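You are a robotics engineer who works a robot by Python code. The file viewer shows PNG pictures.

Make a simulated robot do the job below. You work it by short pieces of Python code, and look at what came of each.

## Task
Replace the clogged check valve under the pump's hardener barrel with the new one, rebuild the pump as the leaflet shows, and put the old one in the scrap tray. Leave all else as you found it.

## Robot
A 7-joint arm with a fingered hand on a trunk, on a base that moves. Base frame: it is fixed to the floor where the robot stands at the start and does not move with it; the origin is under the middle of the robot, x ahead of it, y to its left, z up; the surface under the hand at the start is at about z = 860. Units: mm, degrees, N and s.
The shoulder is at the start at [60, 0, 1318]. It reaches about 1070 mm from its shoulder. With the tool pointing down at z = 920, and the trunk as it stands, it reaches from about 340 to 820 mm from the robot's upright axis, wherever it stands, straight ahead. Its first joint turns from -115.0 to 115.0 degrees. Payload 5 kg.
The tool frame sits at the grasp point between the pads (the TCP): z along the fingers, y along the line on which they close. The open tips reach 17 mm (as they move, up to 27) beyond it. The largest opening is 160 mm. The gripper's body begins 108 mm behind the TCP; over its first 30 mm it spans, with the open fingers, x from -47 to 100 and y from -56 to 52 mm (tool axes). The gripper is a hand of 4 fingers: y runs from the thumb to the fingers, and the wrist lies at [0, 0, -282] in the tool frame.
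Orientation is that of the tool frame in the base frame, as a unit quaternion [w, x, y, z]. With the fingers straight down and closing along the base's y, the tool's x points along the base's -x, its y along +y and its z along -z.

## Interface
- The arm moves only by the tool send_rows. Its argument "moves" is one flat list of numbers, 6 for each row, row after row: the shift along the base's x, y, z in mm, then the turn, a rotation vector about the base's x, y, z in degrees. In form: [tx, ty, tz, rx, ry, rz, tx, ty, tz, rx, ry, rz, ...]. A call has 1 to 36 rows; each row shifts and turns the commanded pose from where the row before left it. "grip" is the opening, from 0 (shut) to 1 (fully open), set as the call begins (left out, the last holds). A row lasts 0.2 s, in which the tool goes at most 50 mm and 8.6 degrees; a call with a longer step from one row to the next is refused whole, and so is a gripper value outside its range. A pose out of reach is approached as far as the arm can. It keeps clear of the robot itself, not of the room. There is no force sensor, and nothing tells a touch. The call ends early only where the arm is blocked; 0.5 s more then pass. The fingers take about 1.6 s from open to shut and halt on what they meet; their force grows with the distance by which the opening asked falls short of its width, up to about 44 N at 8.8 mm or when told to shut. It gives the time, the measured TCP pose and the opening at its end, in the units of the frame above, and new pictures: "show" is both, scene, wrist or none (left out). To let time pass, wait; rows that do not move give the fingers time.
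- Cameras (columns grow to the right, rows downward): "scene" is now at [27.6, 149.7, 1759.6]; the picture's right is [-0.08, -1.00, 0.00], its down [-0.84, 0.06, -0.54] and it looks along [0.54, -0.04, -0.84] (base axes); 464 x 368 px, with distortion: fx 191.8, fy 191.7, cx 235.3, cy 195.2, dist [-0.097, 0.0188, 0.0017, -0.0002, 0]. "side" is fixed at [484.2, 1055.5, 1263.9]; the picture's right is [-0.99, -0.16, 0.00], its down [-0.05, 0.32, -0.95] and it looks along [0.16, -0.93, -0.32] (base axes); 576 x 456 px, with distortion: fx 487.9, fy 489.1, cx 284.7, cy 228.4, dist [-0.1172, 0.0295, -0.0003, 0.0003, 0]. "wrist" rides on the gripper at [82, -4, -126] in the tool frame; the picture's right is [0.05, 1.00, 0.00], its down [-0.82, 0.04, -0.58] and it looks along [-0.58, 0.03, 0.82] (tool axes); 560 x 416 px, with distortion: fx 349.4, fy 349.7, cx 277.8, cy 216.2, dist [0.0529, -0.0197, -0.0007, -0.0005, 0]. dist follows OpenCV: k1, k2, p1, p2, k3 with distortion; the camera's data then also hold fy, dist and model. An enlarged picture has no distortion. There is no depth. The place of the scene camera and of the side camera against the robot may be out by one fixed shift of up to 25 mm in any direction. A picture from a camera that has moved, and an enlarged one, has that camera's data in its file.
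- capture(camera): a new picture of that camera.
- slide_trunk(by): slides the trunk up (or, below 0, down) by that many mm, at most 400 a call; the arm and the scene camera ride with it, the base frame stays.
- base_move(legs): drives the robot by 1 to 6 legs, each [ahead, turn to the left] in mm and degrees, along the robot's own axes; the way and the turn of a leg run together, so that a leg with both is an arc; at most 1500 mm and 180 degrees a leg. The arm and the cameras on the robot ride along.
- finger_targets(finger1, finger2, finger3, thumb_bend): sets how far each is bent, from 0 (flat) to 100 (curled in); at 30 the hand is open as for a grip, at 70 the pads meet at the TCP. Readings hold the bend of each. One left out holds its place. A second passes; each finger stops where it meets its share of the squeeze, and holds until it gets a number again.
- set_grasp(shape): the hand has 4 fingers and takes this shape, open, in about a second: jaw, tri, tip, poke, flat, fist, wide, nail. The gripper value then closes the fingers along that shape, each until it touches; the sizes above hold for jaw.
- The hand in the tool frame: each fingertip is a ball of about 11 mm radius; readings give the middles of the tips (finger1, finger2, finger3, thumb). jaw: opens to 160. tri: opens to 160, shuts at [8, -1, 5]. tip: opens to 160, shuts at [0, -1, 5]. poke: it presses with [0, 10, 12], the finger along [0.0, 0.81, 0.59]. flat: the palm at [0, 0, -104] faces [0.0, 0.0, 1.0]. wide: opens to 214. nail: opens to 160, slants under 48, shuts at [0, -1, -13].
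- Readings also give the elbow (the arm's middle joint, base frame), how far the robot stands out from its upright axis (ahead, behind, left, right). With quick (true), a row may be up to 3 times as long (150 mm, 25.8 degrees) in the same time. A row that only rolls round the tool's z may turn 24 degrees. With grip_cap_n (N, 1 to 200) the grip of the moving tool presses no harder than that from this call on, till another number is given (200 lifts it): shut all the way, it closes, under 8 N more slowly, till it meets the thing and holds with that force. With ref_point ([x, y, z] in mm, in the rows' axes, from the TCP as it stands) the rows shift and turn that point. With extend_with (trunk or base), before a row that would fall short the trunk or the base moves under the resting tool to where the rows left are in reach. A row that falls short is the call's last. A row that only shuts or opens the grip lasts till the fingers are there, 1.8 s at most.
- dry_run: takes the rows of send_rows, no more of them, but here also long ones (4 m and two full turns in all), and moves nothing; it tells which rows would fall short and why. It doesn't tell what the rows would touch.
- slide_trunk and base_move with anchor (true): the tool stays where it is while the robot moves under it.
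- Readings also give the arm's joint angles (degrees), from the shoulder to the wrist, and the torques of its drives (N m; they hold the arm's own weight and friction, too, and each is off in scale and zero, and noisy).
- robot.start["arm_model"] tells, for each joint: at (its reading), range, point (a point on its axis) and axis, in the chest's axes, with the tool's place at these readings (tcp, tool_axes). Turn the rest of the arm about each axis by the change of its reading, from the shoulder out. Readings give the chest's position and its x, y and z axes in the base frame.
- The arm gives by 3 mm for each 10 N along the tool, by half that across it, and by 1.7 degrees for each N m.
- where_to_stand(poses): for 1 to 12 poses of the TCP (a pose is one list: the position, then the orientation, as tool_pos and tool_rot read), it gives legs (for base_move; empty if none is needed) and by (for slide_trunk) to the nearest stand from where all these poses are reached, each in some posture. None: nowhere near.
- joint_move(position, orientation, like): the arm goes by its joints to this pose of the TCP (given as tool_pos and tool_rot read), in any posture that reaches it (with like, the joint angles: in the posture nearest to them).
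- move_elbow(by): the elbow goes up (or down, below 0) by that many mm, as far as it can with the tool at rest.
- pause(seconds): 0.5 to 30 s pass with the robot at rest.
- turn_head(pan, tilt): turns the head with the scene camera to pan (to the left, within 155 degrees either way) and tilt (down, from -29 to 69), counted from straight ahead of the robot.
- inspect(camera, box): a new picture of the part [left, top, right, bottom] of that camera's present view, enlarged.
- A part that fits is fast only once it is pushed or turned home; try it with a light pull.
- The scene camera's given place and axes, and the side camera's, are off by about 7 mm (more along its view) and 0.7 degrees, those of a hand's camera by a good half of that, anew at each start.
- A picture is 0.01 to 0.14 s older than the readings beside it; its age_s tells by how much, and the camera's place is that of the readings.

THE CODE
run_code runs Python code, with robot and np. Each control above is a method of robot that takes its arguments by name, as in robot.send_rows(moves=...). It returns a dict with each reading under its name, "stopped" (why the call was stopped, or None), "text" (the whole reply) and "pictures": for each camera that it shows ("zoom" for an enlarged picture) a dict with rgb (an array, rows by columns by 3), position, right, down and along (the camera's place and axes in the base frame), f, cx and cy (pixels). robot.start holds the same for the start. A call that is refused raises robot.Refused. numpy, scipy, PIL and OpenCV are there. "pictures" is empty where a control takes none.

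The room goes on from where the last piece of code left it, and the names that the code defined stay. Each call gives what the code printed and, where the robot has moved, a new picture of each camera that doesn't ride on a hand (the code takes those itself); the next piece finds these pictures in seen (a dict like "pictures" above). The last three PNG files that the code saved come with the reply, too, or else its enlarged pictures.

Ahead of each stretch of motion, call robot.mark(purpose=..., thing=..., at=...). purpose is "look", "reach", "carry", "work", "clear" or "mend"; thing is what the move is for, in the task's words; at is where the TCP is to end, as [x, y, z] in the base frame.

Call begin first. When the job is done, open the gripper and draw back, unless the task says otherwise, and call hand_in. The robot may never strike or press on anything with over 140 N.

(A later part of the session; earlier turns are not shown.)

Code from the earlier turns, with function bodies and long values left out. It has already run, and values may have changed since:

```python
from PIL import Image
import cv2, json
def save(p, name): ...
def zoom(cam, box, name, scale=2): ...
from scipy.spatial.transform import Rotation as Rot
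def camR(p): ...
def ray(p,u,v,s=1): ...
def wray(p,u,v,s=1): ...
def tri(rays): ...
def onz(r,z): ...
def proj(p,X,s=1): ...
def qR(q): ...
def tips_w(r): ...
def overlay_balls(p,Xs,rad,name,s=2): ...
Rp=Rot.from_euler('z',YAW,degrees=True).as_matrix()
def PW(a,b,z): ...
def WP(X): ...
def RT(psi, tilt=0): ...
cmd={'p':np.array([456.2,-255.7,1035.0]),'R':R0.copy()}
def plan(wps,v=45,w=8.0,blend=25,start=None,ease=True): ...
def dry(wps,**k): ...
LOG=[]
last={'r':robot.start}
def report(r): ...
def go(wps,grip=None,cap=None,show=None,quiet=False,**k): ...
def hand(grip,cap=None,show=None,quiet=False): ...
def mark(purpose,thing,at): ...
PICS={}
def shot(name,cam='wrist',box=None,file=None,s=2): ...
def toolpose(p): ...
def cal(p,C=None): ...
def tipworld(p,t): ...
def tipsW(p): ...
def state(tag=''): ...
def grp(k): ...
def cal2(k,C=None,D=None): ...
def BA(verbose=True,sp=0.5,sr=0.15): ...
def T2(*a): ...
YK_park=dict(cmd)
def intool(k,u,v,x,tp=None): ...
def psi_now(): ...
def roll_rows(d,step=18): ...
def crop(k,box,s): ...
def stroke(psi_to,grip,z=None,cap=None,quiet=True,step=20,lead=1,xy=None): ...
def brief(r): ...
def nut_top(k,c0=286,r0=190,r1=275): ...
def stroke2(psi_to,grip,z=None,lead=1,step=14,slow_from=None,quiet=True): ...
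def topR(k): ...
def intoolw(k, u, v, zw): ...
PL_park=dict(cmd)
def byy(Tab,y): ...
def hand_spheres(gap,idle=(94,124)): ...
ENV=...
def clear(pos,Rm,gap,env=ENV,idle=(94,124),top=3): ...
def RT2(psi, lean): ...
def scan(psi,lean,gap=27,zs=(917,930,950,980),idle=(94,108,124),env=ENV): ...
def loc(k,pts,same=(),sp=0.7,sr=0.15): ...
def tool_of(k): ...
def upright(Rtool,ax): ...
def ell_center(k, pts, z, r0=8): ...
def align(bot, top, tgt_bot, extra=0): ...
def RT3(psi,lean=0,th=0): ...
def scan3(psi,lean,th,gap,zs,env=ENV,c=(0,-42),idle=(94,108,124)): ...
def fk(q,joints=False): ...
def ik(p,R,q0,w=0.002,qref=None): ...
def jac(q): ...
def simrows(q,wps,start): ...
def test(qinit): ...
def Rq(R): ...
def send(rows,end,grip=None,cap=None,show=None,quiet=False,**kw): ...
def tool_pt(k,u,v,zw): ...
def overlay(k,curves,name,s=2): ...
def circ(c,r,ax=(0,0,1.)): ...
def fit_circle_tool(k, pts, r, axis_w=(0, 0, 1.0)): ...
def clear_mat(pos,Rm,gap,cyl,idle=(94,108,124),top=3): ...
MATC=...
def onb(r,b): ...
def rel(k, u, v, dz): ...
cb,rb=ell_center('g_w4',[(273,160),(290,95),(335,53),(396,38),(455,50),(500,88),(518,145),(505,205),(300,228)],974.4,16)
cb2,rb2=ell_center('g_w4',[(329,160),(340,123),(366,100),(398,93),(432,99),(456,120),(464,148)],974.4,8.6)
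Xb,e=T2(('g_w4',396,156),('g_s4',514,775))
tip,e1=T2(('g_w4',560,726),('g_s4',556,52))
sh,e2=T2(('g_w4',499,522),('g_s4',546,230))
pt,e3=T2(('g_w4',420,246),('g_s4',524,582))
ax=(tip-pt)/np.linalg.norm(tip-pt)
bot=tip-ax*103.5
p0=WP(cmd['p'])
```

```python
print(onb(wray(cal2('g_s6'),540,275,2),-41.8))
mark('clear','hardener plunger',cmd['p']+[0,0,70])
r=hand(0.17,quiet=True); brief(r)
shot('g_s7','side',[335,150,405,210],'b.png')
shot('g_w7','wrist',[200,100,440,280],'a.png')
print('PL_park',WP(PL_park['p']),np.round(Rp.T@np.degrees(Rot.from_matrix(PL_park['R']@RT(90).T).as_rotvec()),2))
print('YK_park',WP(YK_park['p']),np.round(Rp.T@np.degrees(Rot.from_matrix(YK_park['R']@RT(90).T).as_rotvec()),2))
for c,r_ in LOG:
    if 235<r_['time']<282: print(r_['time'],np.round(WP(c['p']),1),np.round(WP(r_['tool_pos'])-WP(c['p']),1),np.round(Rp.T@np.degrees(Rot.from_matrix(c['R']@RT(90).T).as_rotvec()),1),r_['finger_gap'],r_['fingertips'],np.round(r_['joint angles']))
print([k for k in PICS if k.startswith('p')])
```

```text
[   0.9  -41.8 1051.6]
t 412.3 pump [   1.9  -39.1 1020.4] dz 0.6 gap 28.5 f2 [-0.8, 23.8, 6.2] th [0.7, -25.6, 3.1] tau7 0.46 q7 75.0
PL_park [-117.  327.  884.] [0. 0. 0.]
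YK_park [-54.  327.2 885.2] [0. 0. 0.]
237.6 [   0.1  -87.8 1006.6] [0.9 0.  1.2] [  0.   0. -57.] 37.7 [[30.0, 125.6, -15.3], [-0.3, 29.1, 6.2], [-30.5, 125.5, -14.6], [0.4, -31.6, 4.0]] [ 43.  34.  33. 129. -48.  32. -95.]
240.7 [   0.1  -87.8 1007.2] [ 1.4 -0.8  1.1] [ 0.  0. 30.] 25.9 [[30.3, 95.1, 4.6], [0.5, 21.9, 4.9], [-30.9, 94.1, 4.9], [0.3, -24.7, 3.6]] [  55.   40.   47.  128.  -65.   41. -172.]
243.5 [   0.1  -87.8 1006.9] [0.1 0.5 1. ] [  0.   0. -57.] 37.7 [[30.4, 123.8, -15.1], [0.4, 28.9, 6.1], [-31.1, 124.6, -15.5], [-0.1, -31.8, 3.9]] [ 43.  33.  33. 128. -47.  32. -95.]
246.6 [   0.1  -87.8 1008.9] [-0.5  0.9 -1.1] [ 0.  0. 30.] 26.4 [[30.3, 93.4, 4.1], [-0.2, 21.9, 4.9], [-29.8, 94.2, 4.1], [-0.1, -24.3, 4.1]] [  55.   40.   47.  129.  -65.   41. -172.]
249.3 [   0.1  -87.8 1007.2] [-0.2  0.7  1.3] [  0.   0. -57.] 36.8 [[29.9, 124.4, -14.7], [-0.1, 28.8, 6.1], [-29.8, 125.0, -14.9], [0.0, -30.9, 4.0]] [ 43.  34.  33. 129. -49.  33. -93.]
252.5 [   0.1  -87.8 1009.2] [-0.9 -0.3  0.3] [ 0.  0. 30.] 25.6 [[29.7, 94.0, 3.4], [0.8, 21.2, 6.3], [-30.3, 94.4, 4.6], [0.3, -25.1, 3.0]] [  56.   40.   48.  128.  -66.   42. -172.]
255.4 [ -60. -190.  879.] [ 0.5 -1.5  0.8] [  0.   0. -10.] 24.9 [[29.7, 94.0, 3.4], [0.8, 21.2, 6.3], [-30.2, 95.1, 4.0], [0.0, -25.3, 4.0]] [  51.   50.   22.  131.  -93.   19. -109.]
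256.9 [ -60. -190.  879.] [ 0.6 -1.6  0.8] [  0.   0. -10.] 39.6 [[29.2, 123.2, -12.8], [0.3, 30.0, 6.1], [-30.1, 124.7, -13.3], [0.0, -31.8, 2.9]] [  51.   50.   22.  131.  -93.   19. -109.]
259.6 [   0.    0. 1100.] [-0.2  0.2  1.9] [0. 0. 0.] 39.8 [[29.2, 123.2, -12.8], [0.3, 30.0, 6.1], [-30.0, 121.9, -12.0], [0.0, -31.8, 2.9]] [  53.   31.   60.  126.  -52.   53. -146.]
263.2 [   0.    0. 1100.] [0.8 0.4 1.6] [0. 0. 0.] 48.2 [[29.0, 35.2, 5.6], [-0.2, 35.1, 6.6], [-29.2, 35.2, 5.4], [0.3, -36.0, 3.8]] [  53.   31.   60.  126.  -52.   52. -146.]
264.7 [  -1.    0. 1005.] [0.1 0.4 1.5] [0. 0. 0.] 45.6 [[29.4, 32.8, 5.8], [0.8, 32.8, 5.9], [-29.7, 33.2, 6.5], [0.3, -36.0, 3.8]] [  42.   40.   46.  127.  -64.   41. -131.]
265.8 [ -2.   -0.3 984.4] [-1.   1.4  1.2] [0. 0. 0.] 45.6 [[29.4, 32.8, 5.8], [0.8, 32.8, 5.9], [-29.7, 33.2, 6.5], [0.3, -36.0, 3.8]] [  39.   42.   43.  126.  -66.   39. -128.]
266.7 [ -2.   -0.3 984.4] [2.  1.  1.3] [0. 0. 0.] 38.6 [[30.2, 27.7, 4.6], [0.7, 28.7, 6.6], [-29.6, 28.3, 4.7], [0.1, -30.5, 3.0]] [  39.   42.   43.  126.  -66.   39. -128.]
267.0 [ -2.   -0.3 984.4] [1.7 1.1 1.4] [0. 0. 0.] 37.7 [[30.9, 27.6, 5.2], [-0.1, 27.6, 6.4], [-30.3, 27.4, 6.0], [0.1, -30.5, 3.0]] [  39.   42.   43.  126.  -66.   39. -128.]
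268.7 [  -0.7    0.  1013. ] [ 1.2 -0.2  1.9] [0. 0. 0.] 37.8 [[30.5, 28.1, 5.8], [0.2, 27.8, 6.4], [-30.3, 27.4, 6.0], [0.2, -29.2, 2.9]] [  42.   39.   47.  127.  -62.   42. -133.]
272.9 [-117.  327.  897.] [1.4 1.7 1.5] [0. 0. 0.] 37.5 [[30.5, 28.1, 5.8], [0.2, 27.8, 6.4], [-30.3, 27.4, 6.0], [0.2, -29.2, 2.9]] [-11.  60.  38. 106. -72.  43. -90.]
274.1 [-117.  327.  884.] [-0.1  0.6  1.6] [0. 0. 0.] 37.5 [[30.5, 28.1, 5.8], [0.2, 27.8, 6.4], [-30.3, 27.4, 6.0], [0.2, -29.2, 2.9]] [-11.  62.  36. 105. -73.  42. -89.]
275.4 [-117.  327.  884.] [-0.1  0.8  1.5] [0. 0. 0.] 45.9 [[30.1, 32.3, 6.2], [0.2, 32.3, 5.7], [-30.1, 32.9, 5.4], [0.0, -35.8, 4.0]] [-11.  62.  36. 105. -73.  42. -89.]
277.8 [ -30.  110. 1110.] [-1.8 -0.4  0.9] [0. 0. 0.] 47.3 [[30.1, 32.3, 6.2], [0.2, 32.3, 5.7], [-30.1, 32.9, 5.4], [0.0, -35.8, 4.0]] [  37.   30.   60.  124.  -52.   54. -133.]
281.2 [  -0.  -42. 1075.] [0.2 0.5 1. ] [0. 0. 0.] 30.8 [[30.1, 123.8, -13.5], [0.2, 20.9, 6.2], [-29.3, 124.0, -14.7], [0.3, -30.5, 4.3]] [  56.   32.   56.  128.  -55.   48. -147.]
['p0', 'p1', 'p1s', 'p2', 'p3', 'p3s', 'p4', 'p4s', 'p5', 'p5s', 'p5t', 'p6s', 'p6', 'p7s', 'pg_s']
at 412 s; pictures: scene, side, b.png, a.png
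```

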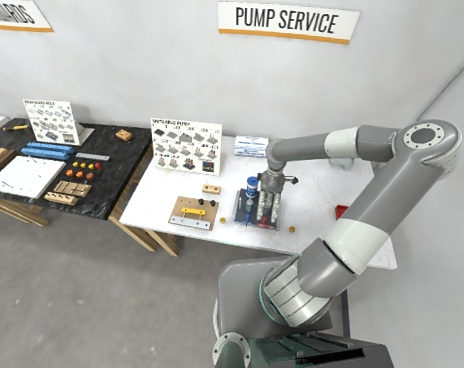

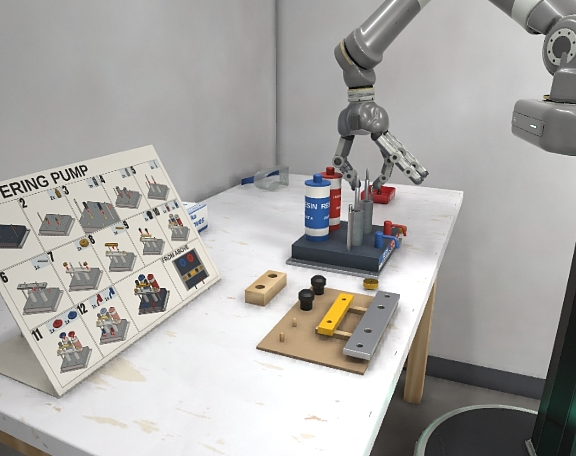

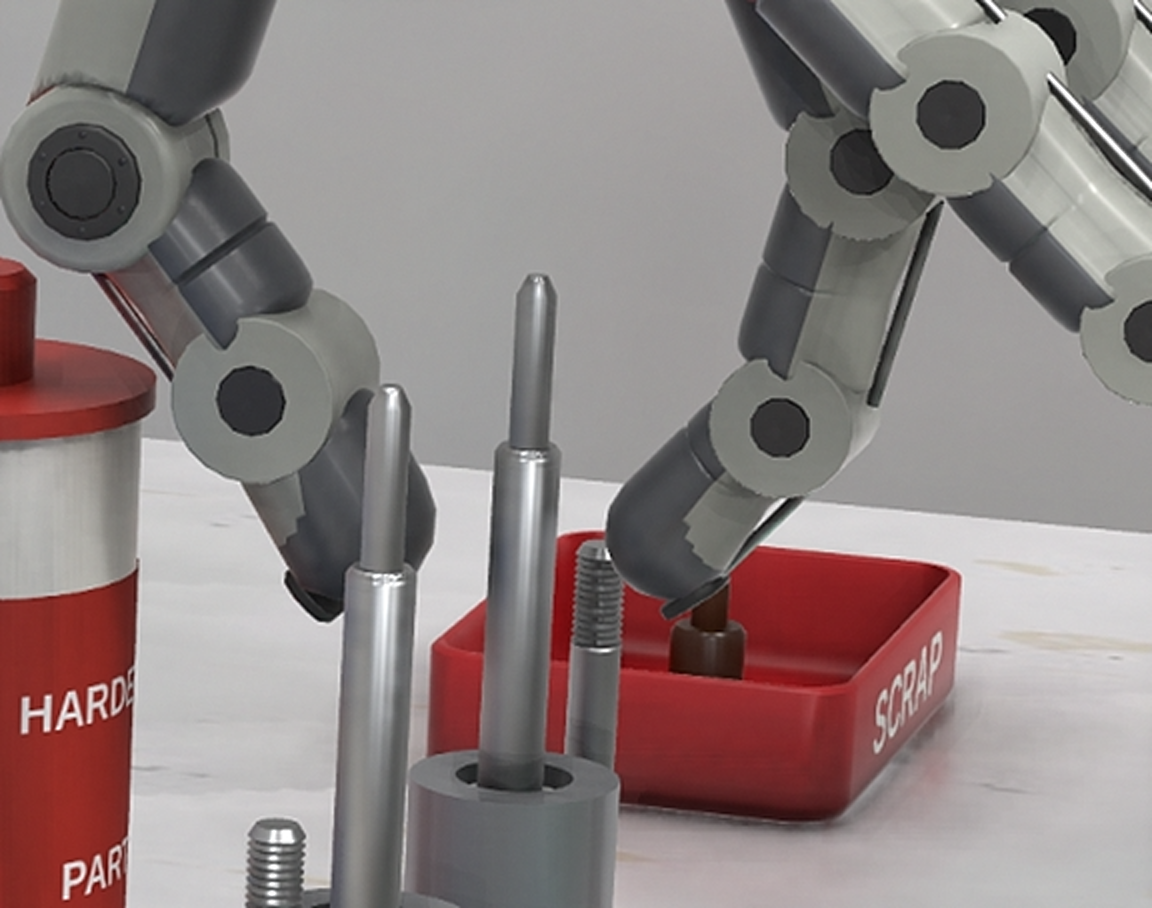

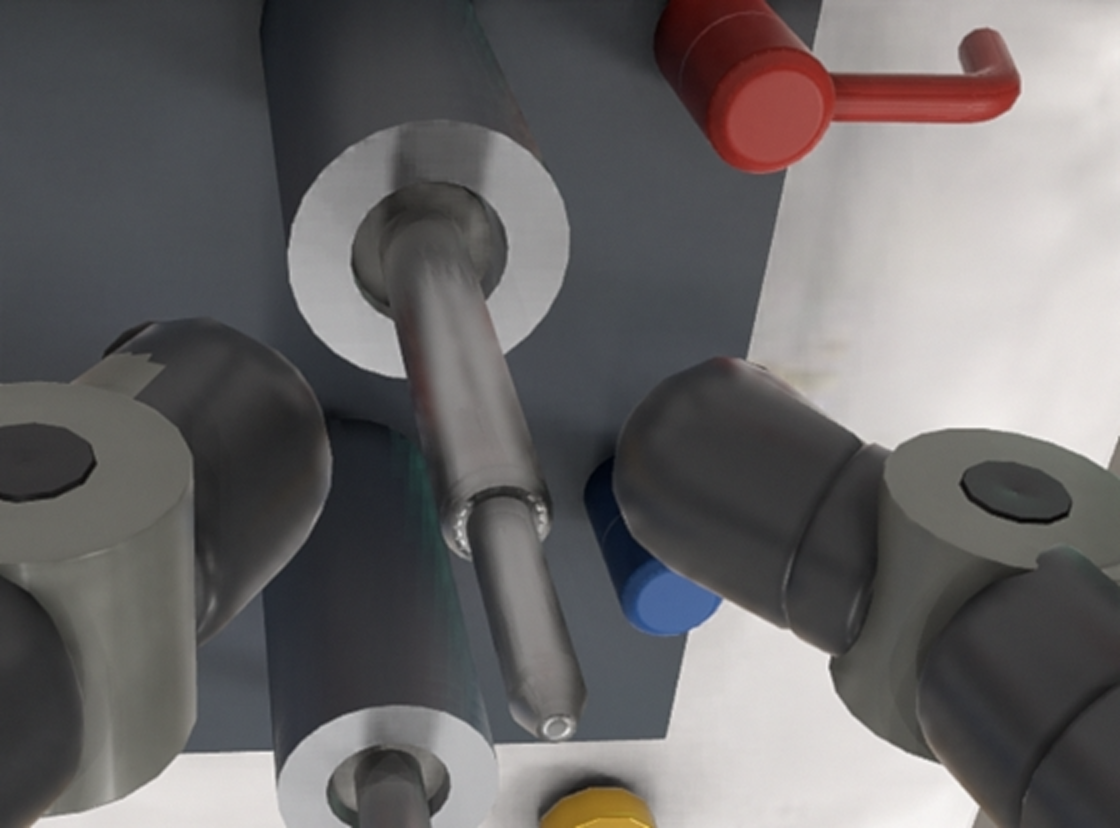

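```python
R90=RT(90)
p0=WP(cmd['p'])
wps=[(PW(p0[0],p0[1],1060),None,22),(PW(p0[0]-3,p0[1],1098),None,36),(PW(-70,60,1090),RT3(90,0,4),46),(PW(-117,310,1000),R90,48),(PW(-117,326,965),R90,30)]
Q=simrows(r['joint angles'],wps,dict(cmd)); print(len(Q),Q.min(0).round(),Q.max(0).round(),Q[-1].round())
rows,_=plan(wps); p,R=cmd['p'].copy(),cmd['R'].copy(); worst=[]
ENV['barR']=(0,-42,16,900,975); ENV['rodR']=(0.6,-41.5,5,975,1026); ENV['pinR']=(0.8,-41.5,3,1026,1052)
MATC.pop('pl',None)
for r_ in rows:
    p=p+r_[:3]; R=Rot.from_rotvec(np.radians(r_[3:])).as_matrix()@R
    worst.append((clear(WP(p),R,28,{**ENV,**MATC},idle=(124,),top=1)[0],np.round(WP(p)).tolist()))
print(sorted(worst)[:5]); assert sorted(worst)[0][0][0]>6
Image.fromarray(np.hstack([cv2.resize(PICS['p6s']['rgb'],(768,608)),cv2.resize(PICS['p6']['rgb'],(818,608))])).save('c.png')
mark('reach','top plate',PW(-117,326,885.5))
r=go(wps)
r=robot.set_grasp(shape='jaw'); last['r']=r; brief(r)
shot('pl_w','wrist',None,'a.png')
shot('pl_s','side',[290,250,430,390],'b.png')
```

```text
14 [ -1.  42.  51. 108. 131. -70.  72.] [ 64.  59.  74. 130. 149. -56. 117.] [ -1.  59.  51. 108. 131. -56. 117.]
[((7.8, 'rodR', 'f2'), [2.0, -41.0, 1031.0]), ((10.1, 'pinR', 'f2'), [2.0, -41.0, 1053.0]), ((20.4, 'pinR', 'th'), [-0.0, -41.0, 1082.0]), ((31.1, 'pinL', 'th'), [-43.0, 20.0, 1093.0]), ((33.1, 'pinR', 'th'), [-19.0, -15.0, 1096.0])]
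t 415.6 stop None pump [-117.2  327.3  965.2] err(pump) [-0.2  1.3  0.2] rot [0.07, 0.09, -0.1] gap 28.6
  tips [[30.4, 121.7, -11.3], [-0.8, 23.8, 6.2], [-30.1, 122.3, -11.6], [0.7, -25.6, 3.1]] bend [3.0, 63.0, 3.0, 63.0]
  q [-1.3, 58.6, 51.1, 108.2, 131.1, -55.7, 117.5] tau [0.44, -25.53, 9.11, -2.84, 0.18, 0.02, 0.35]
t 416.5 pump [-117.2  327.2  965.4] dz 0.4 gap 159.8 f2 [-0.1, 89.0, 7.5] th [-0.2, -87.5, 5.9] tau7 0.42 q7 117.5
at 417 s; pictures: scene, side, c.png, a.png, b.png
```

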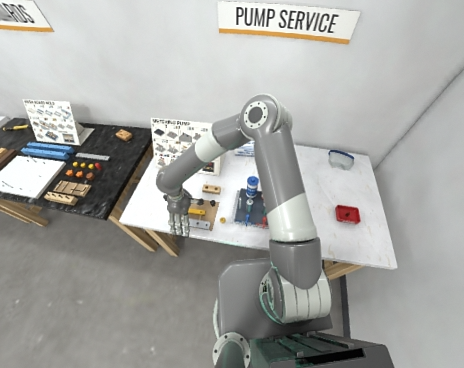

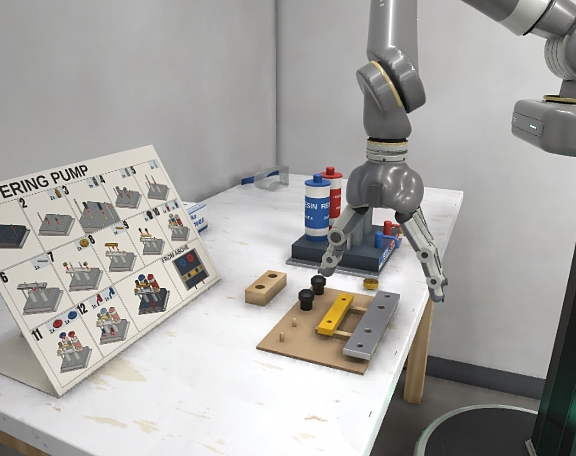

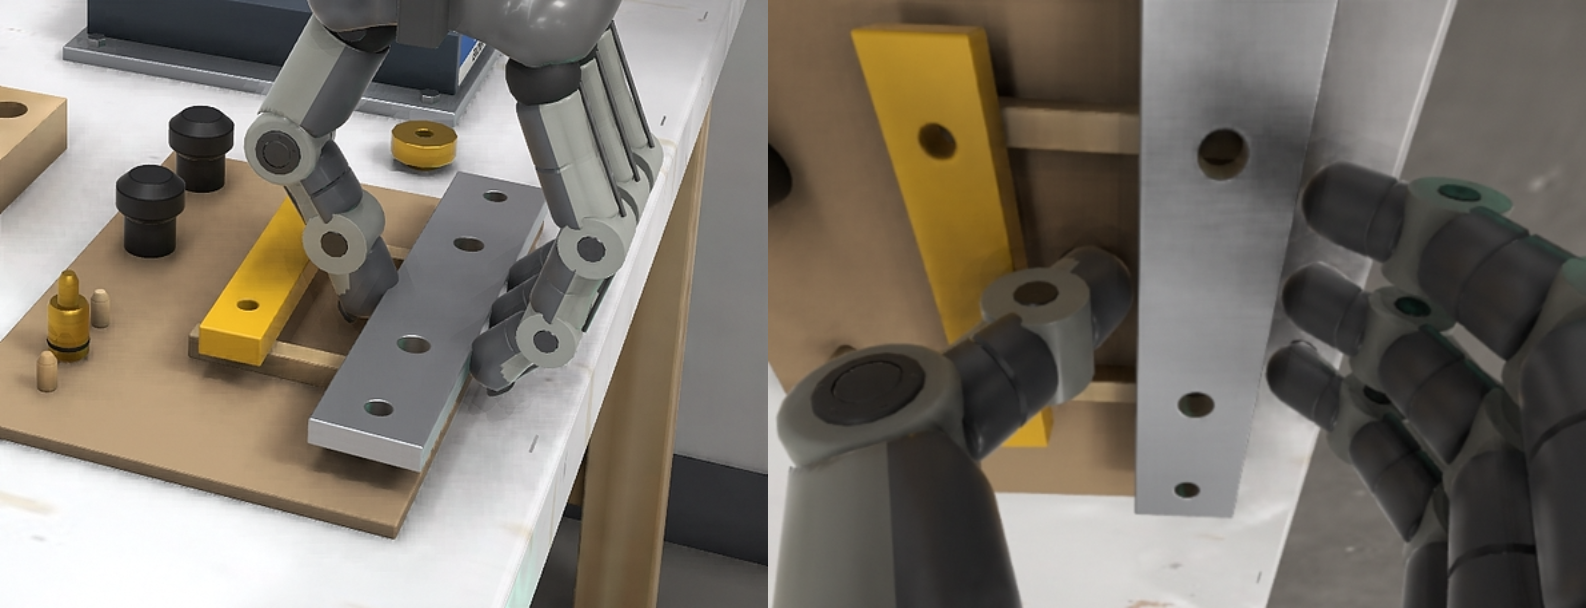

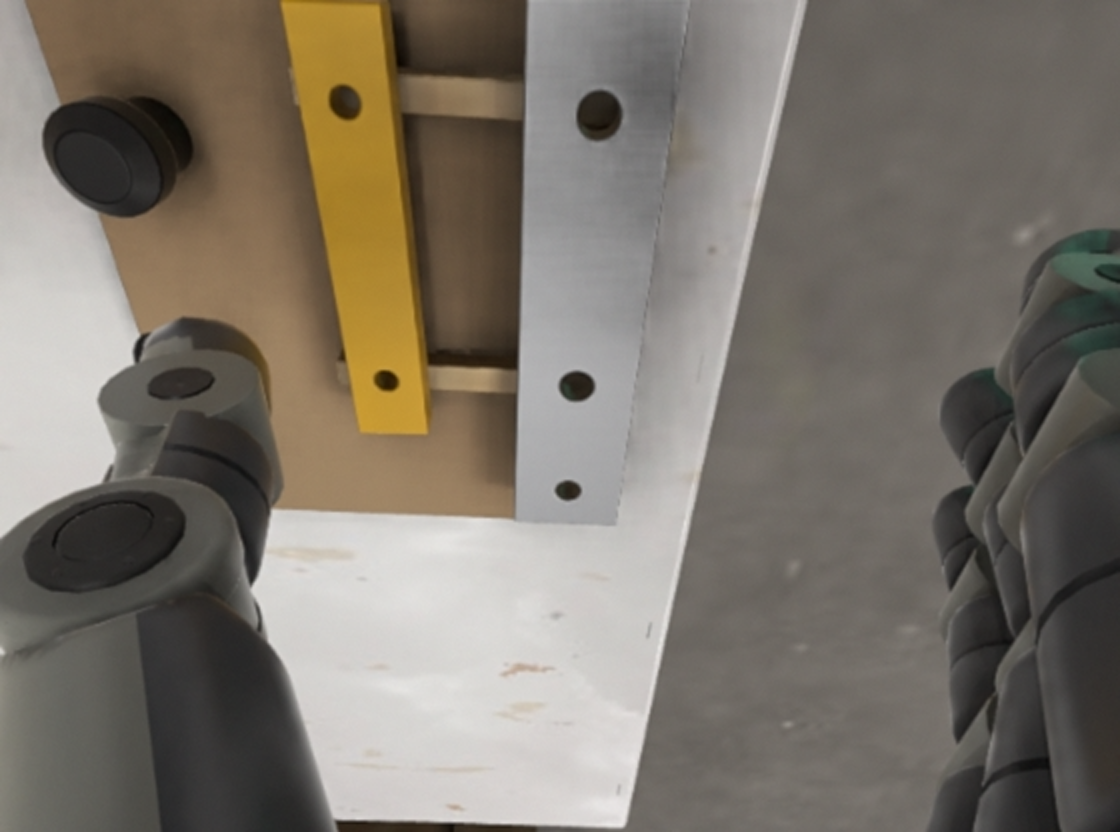

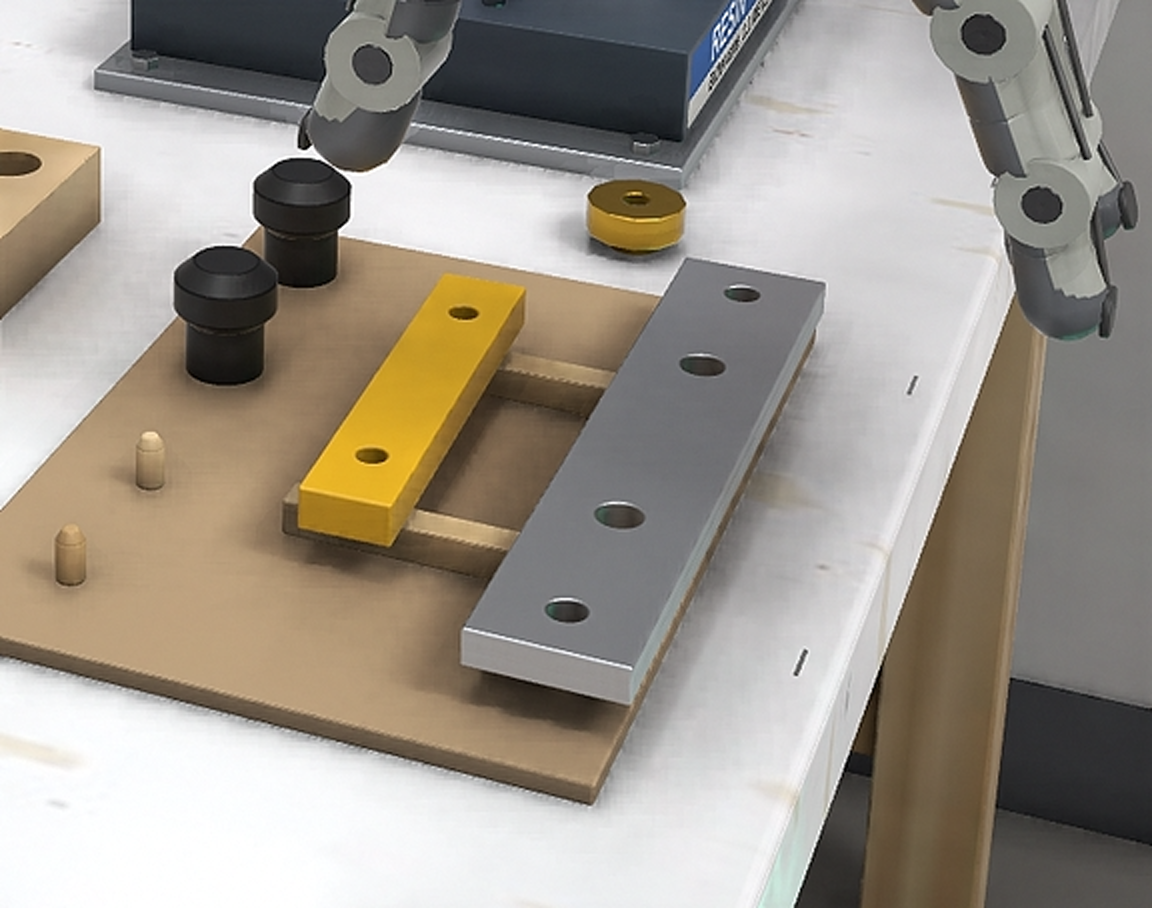

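```python
r=go([(PW(-117.3,326,915),None,7.5)],grip=0.285)
shot('pl_w2','wrist',None,'a.png')
shot('pl_s2','side',[290,250,430,390],'b.png')
```

```text
t 418.6 stop None pump [-116.7  327.9  914.1] err(pump) [ 0.6  1.9 -0.9] rot [0.23, 0.11, -0.1] gap 49.7
  tips [[29.8, 34.1, 5.3], [0.0, 33.1, 7.1], [-29.6, 34.4, 5.8], [-0.4, -39.8, 5.1]] bend [58.0, 59.0, 58.0, 57.0]
  q [-3.5, 63.6, 47.3, 106.4, 125.0, -52.2, 119.1] tau [-0.28, -26.65, 8.91, -2.75, 0.06, 0.0, 0.44]
at 419 s; pictures: scene, side, a.png, b.png
```

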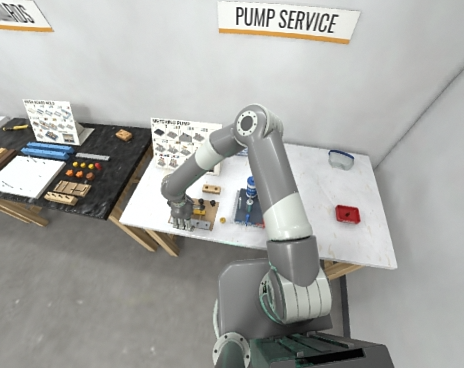

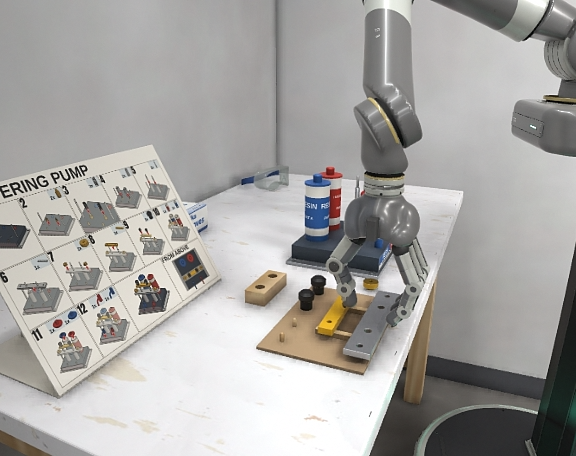

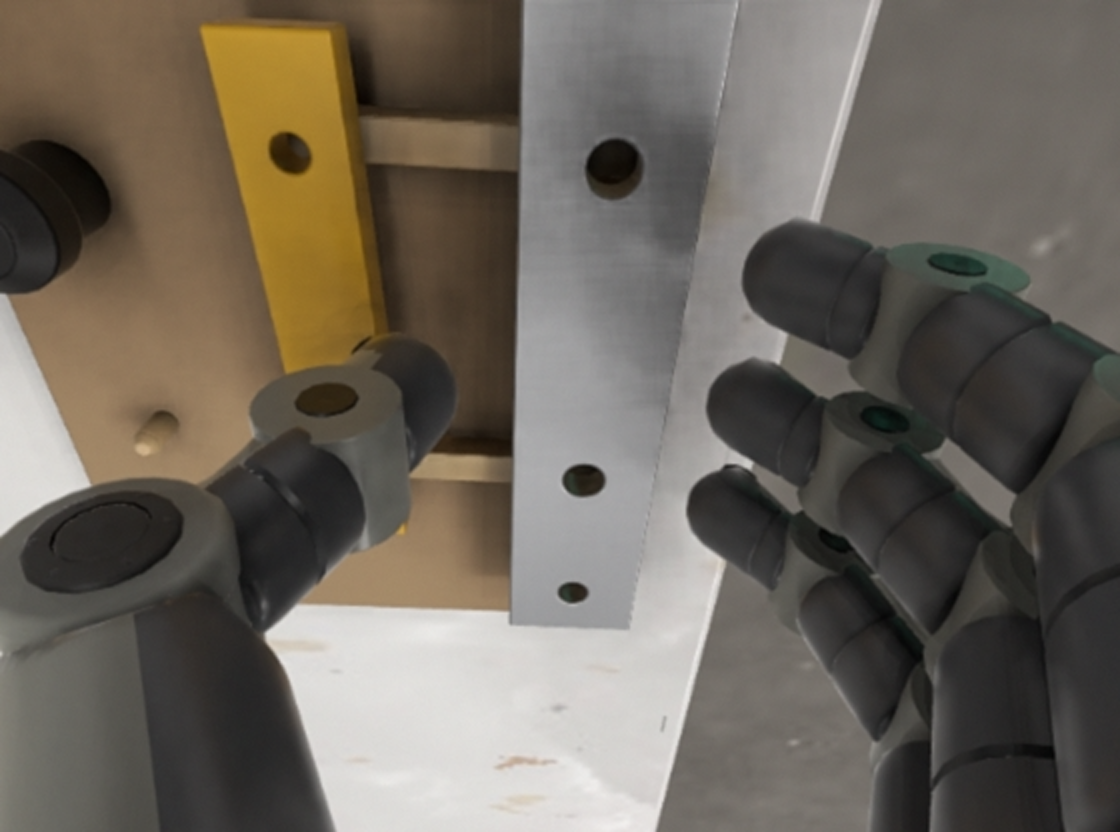

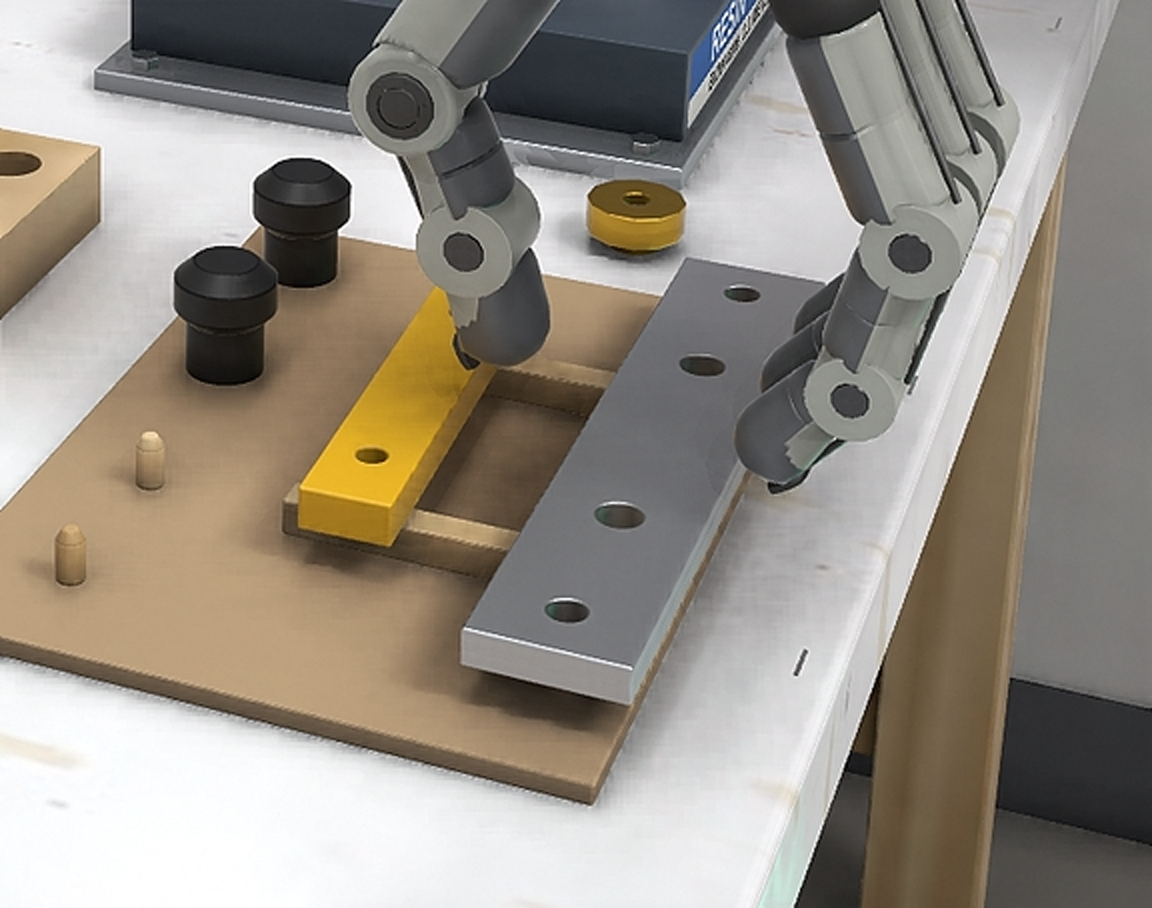

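```python
shot('pl_w2b','wrist',None,'a.png')
Image.fromarray(cv2.resize(PICS['p6']['rgb'],None,fx=2,fy=2,interpolation=cv2.INTER_CUBIC)).save('b.png')
print(PICS['p6']['read']['fingertips'],PICS['p6']['read']['time'])
H={}
for nm,w_,s_ in [('h2',(614,168),(702,365)),('h3',(583,480),(619,515)),('h4',(572,592),(566,610)),('yR',(290,152),(463,313))]:
    X,e=T2(('pl_w2',)+w_,('pl_s2',)+s_); print(nm,WP(X),e, 'rel',rel('pl_w2',w_[0],w_[1],(885 if nm[0]=='h' else 886.8)-914.6)[1])
for nm,s_ in [('h1',(742,294)),('h2',(702,365)),('h3',(619,515)),('h4',(566,610))]: print(nm,WP(onz(wray(cal2('pl_s2'),*s_,2),885)))
print(WP(tool_of('pl_w2')[0]),WP(tool_of('pl_w2b')[0]))
```

```text
[[30.1, 32.3, 6.2], [0.2, 32.3, 5.7], [-30.1, 32.9, 5.4], [0.0, -35.8, 4.0]] 275.4
h2 [-117.2  284.9  886.2] [0.2, 0.2] rel [ -0.8 -42.2 -29.6]
h3 [-116.7  367.8  885.8] [0.3, 0.3] rel [ -0.3  41.5 -29.6]
h4 [-116.3  413.3  885.6] [0.4, 0.4] rel [ -0.1  87.2 -29.6]
yR [-51.9 285.1 887.7] [0.6, 0.6] rel [ 64.8 -42.1 -27.8]
h1 [-117.1  237.1  885. ]
h2 [-116.6  282.7  885. ]
h3 [-116.1  366.4  885. ]
h4 [-115.7  412.2  885. ]
[-116.7  327.6  913.8] [-116.7  327.6  913.8]
at 419 s; pictures: a.png, b.png
```

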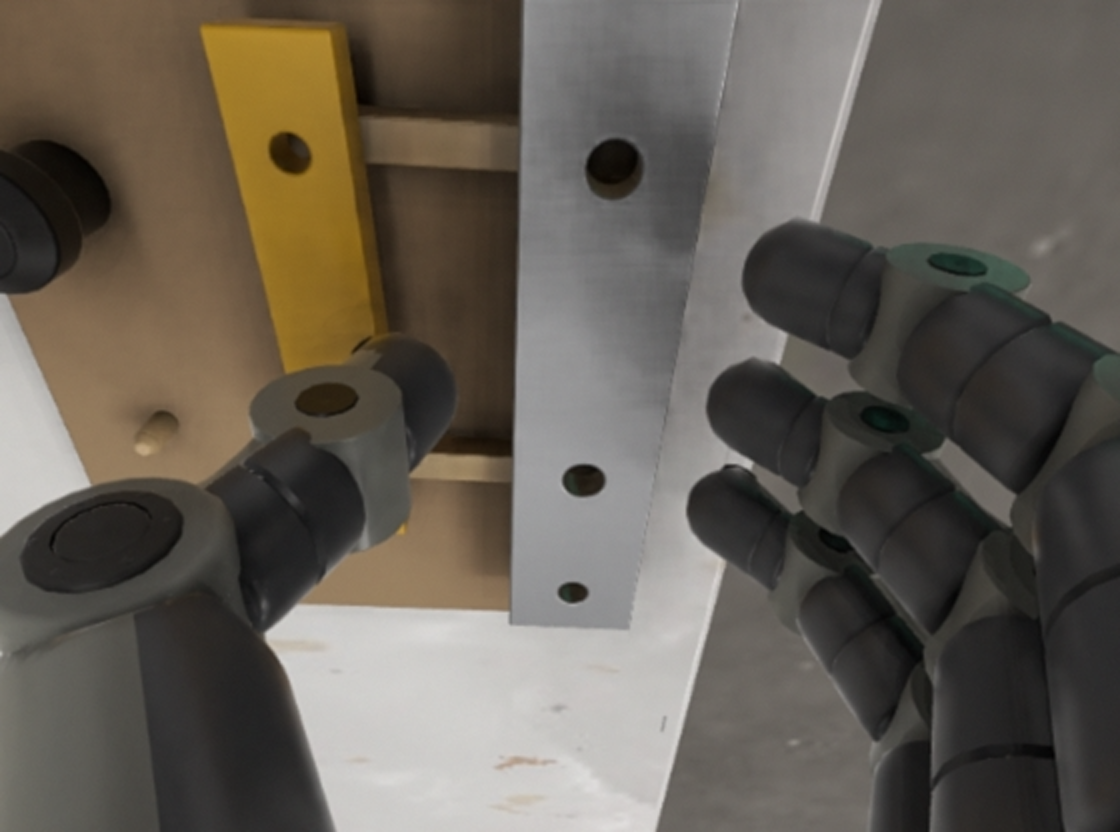

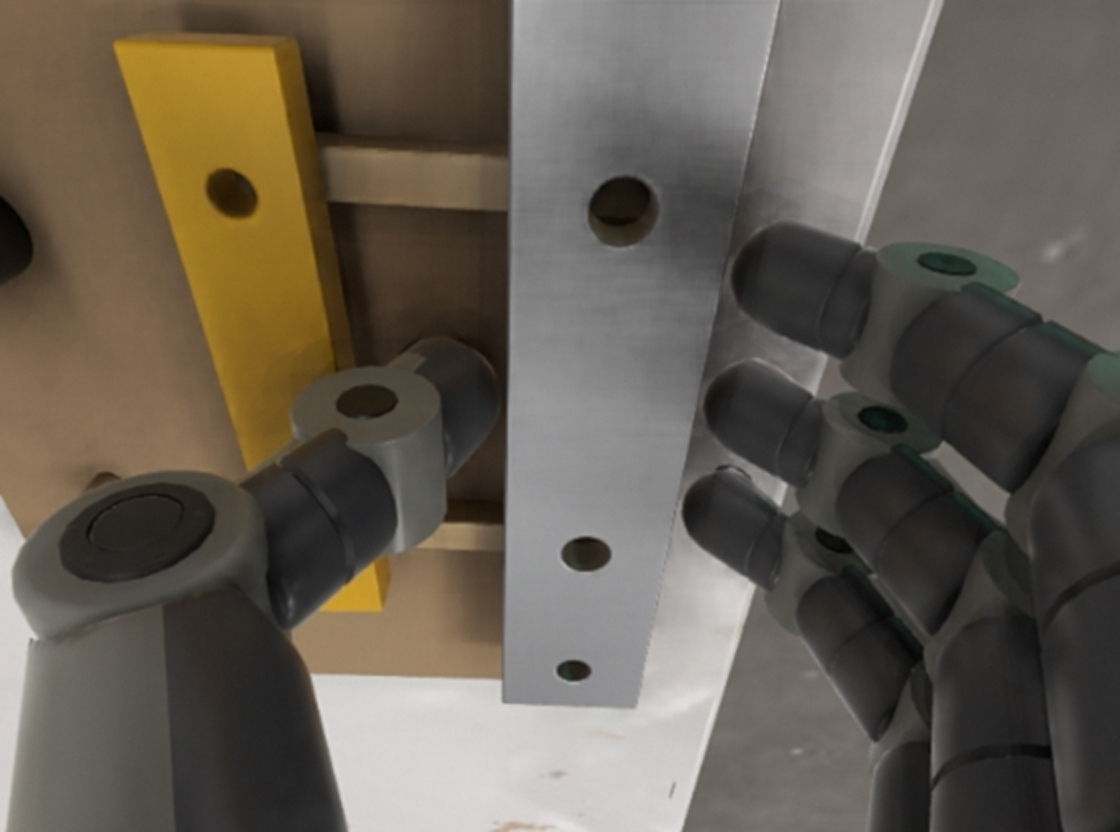

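```python
r=send(np.zeros((2,6)),dict(cmd))
shot('pl_w2c','wrist',None,'a.png')
Image.fromarray(np.hstack([PICS[k]['rgb'] for k in ('p1','p2')])).save('b.png')
for k in ('p0','p1','p2','p3'): print(k,PICS[k]['read']['time'],PICS[k]['read']['fingertips'],PICS[k]['read']['finger_gap'])
```

```text
t 419.5 stop None pump [-116.7  328.1  914. ] err(pump) [ 0.6  2.1 -1. ] rot [0.23, 0.11, -0.1] gap 47.0
  tips [[29.6, 33.3, 6.6], [0.4, 33.2, 6.0], [-29.7, 32.9, 5.9], [0.1, -35.3, 4.0]] bend [59.0, 59.0, 59.0, 58.0]
  q [-3.5, 63.6, 47.3, 106.4, 125.0, -52.2, 119.1] tau [-0.01, -25.95, 8.76, -2.85, 0.16, -0.1, 0.4]
p0 263.2 [[29.0, 35.2, 5.6], [-0.2, 35.1, 6.6], [-29.2, 35.2, 5.4], [0.3, -36.0, 3.8]] 48.2
p1 264.7 [[29.4, 32.8, 5.8], [0.8, 32.8, 5.9], [-29.7, 33.2, 6.5], [0.3, -36.0, 3.8]] 45.6
p2 265.8 [[29.4, 32.8, 5.8], [0.8, 32.8, 5.9], [-29.7, 33.2, 6.5], [0.3, -36.0, 3.8]] 45.6
p3 267.0 [[30.9, 27.6, 5.2], [-0.1, 27.6, 6.4], [-30.3, 27.4, 6.0], [0.1, -30.5, 3.0]] 37.7
at 420 s; pictures: scene, side, a.png, b.png
```

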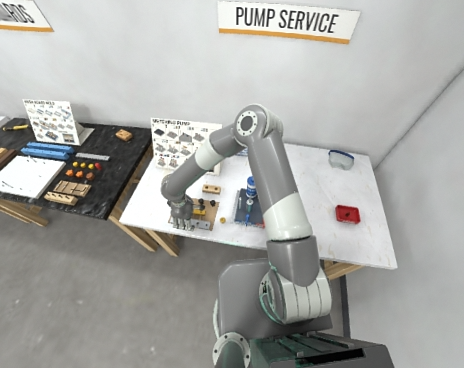

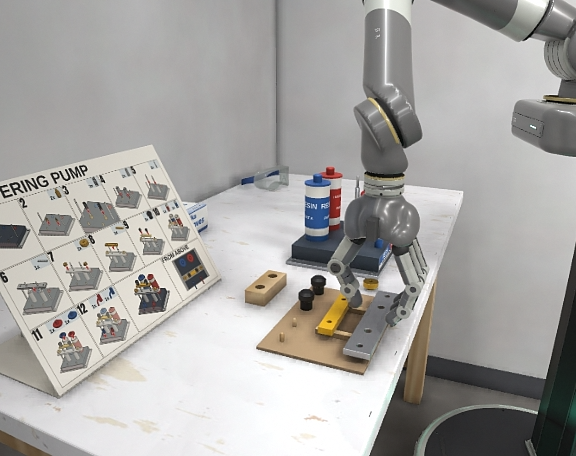

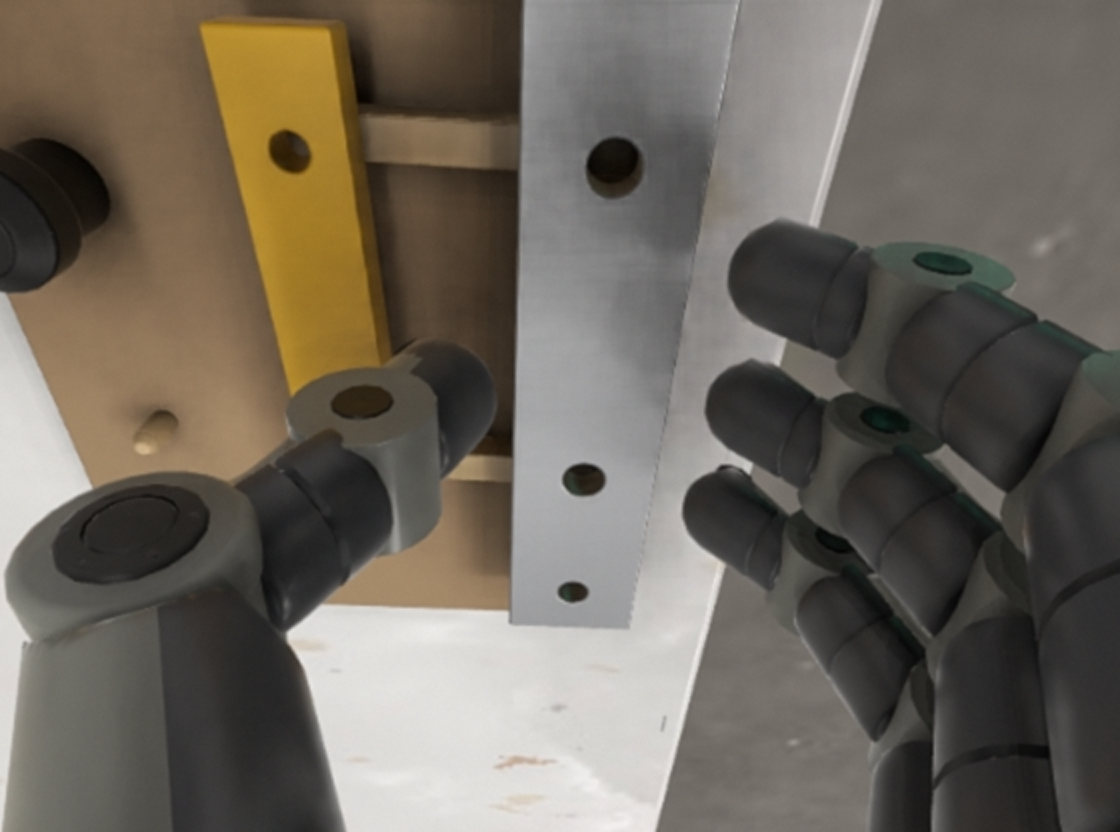

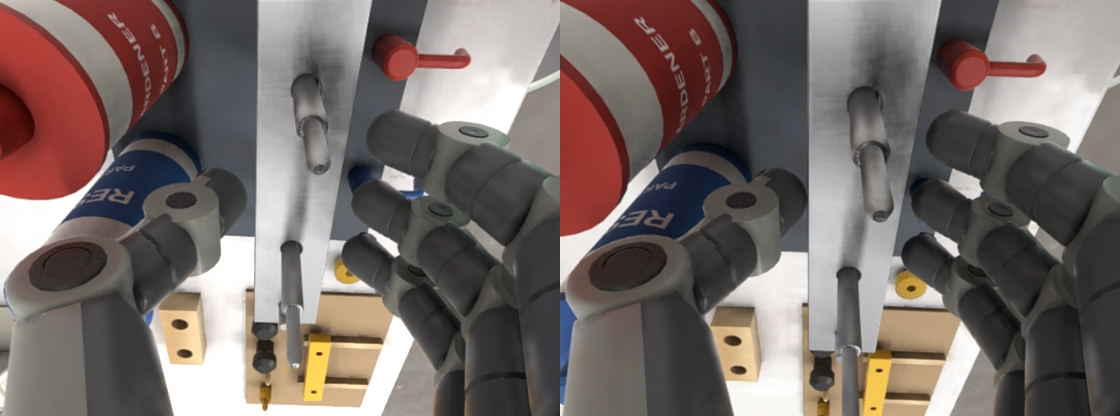

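```python
r=go([(PW(-118.3,325.6,900),None,10),(PW(-118.2,325.6,886.2),None,7)],blend=2)
shot('pl_w3','wrist',None,'a.png')
shot('pl_s3','side',[290,250,430,390],'b.png')
```

```text
t 420.8 stop None pump [-119.1  328.1  885.5] err(pump) [-0.9  2.5 -0.7] rot [0.07, 0.09, -0.1] gap 46.7
  tips [[29.6, 33.3, 6.6], [0.4, 33.2, 6.0], [-29.7, 32.9, 5.9], [-0.3, -35.9, 4.3]] bend [59.0, 59.0, 59.0, 58.0]
  q [-4.8, 66.8, 45.4, 105.0, 121.4, -50.6, 120.4] tau [-0.26, -27.24, 8.62, -2.16, 0.15, -0.04, 0.46]
at 421 s; pictures: scene, side, a.png, b.png
```

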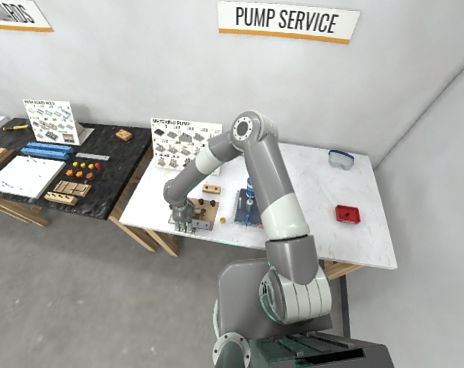

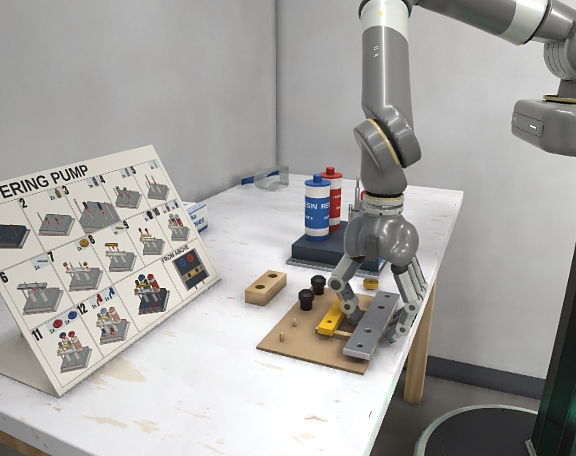

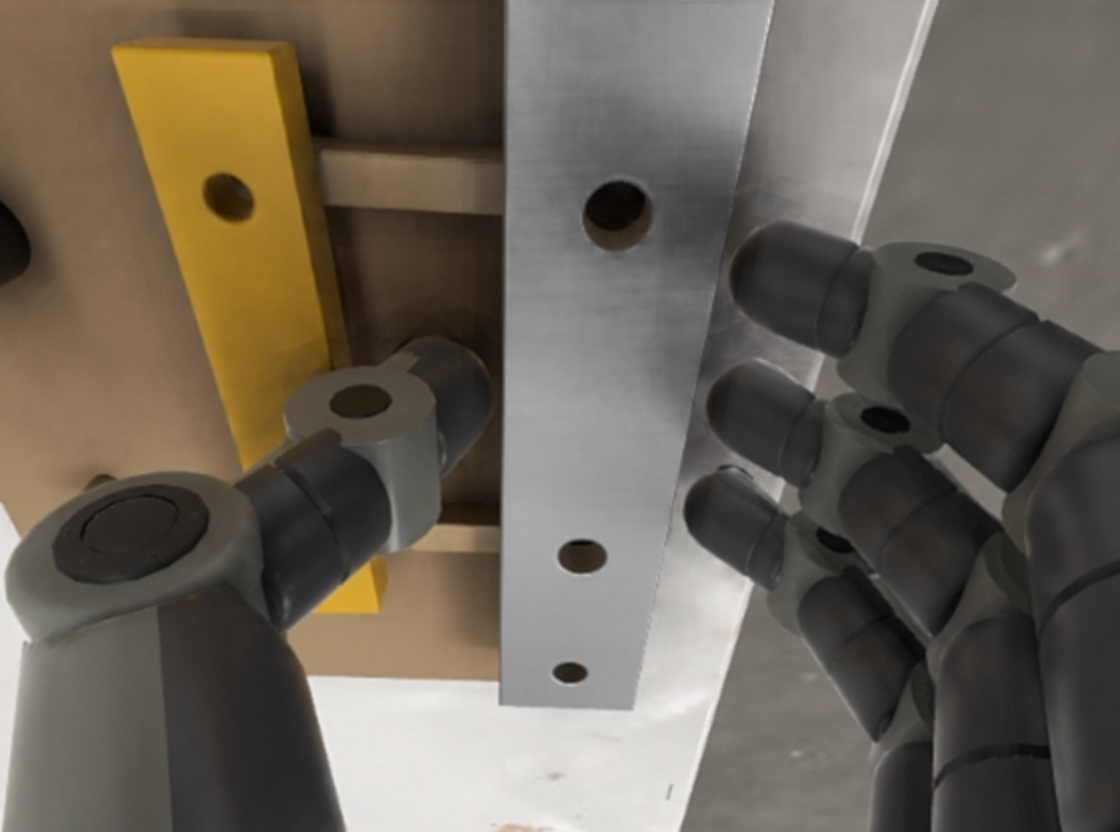

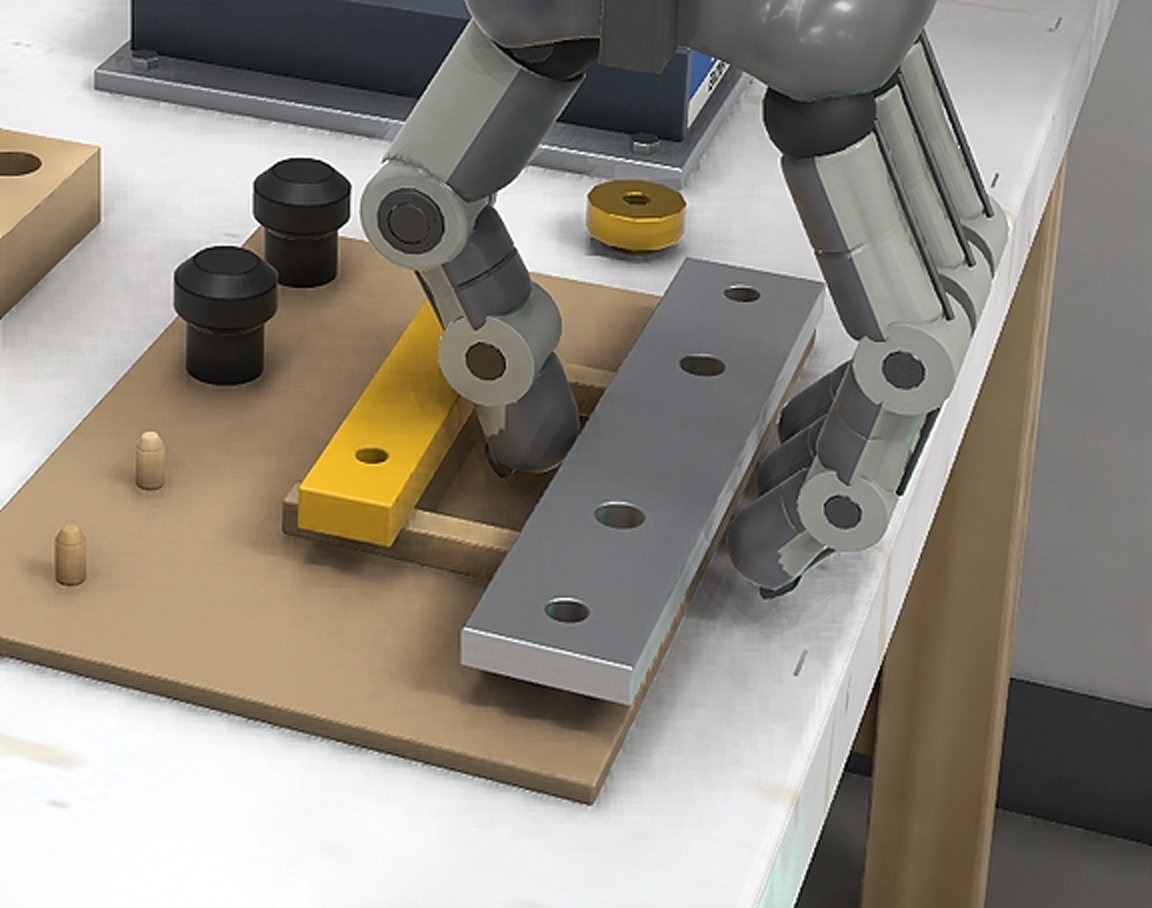

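```python
r=hand(0.15,30,quiet=True); brief(r)
PL_g2=dict(cmd); p0=WP(cmd['p'])
mark('carry','top plate',PW(0,0,985))
r=go([(PW(p0[0],p0[1],p0[2]+30),None,10)])
shot('pl_w4','wrist',None,'a.png')
shot('pl_s4','side',[310,260,420,370],'b.png')
```

```text
t 421.7 pump [-119.4  328.1  885.3] dz -0.9 gap 39.0 f2 [-0.7, 28.8, 4.7] th [-0.6, -29.6, 2.4] tau7 0.41 q7 120.4
t 422.8 stop None pump [-117.8  325.8  916.2] err(pump) [0.4 0.2 0. ] rot [0.23, 0.11, -0.1] gap 38.3
  tips [[29.9, 28.6, 5.6], [-0.1, 27.9, 5.0], [-29.6, 28.9, 5.2], [-0.6, -29.6, 2.4]] bend [61.0, 61.0, 61.0, 61.0]
  q [-3.5, 63.4, 47.3, 106.7, 125.0, -52.1, 119.2] tau [-0.83, -26.09, 9.0, -3.72, 0.28, -0.15, 0.31]
at 423 s; pictures: scene, side, a.png, b.png
```

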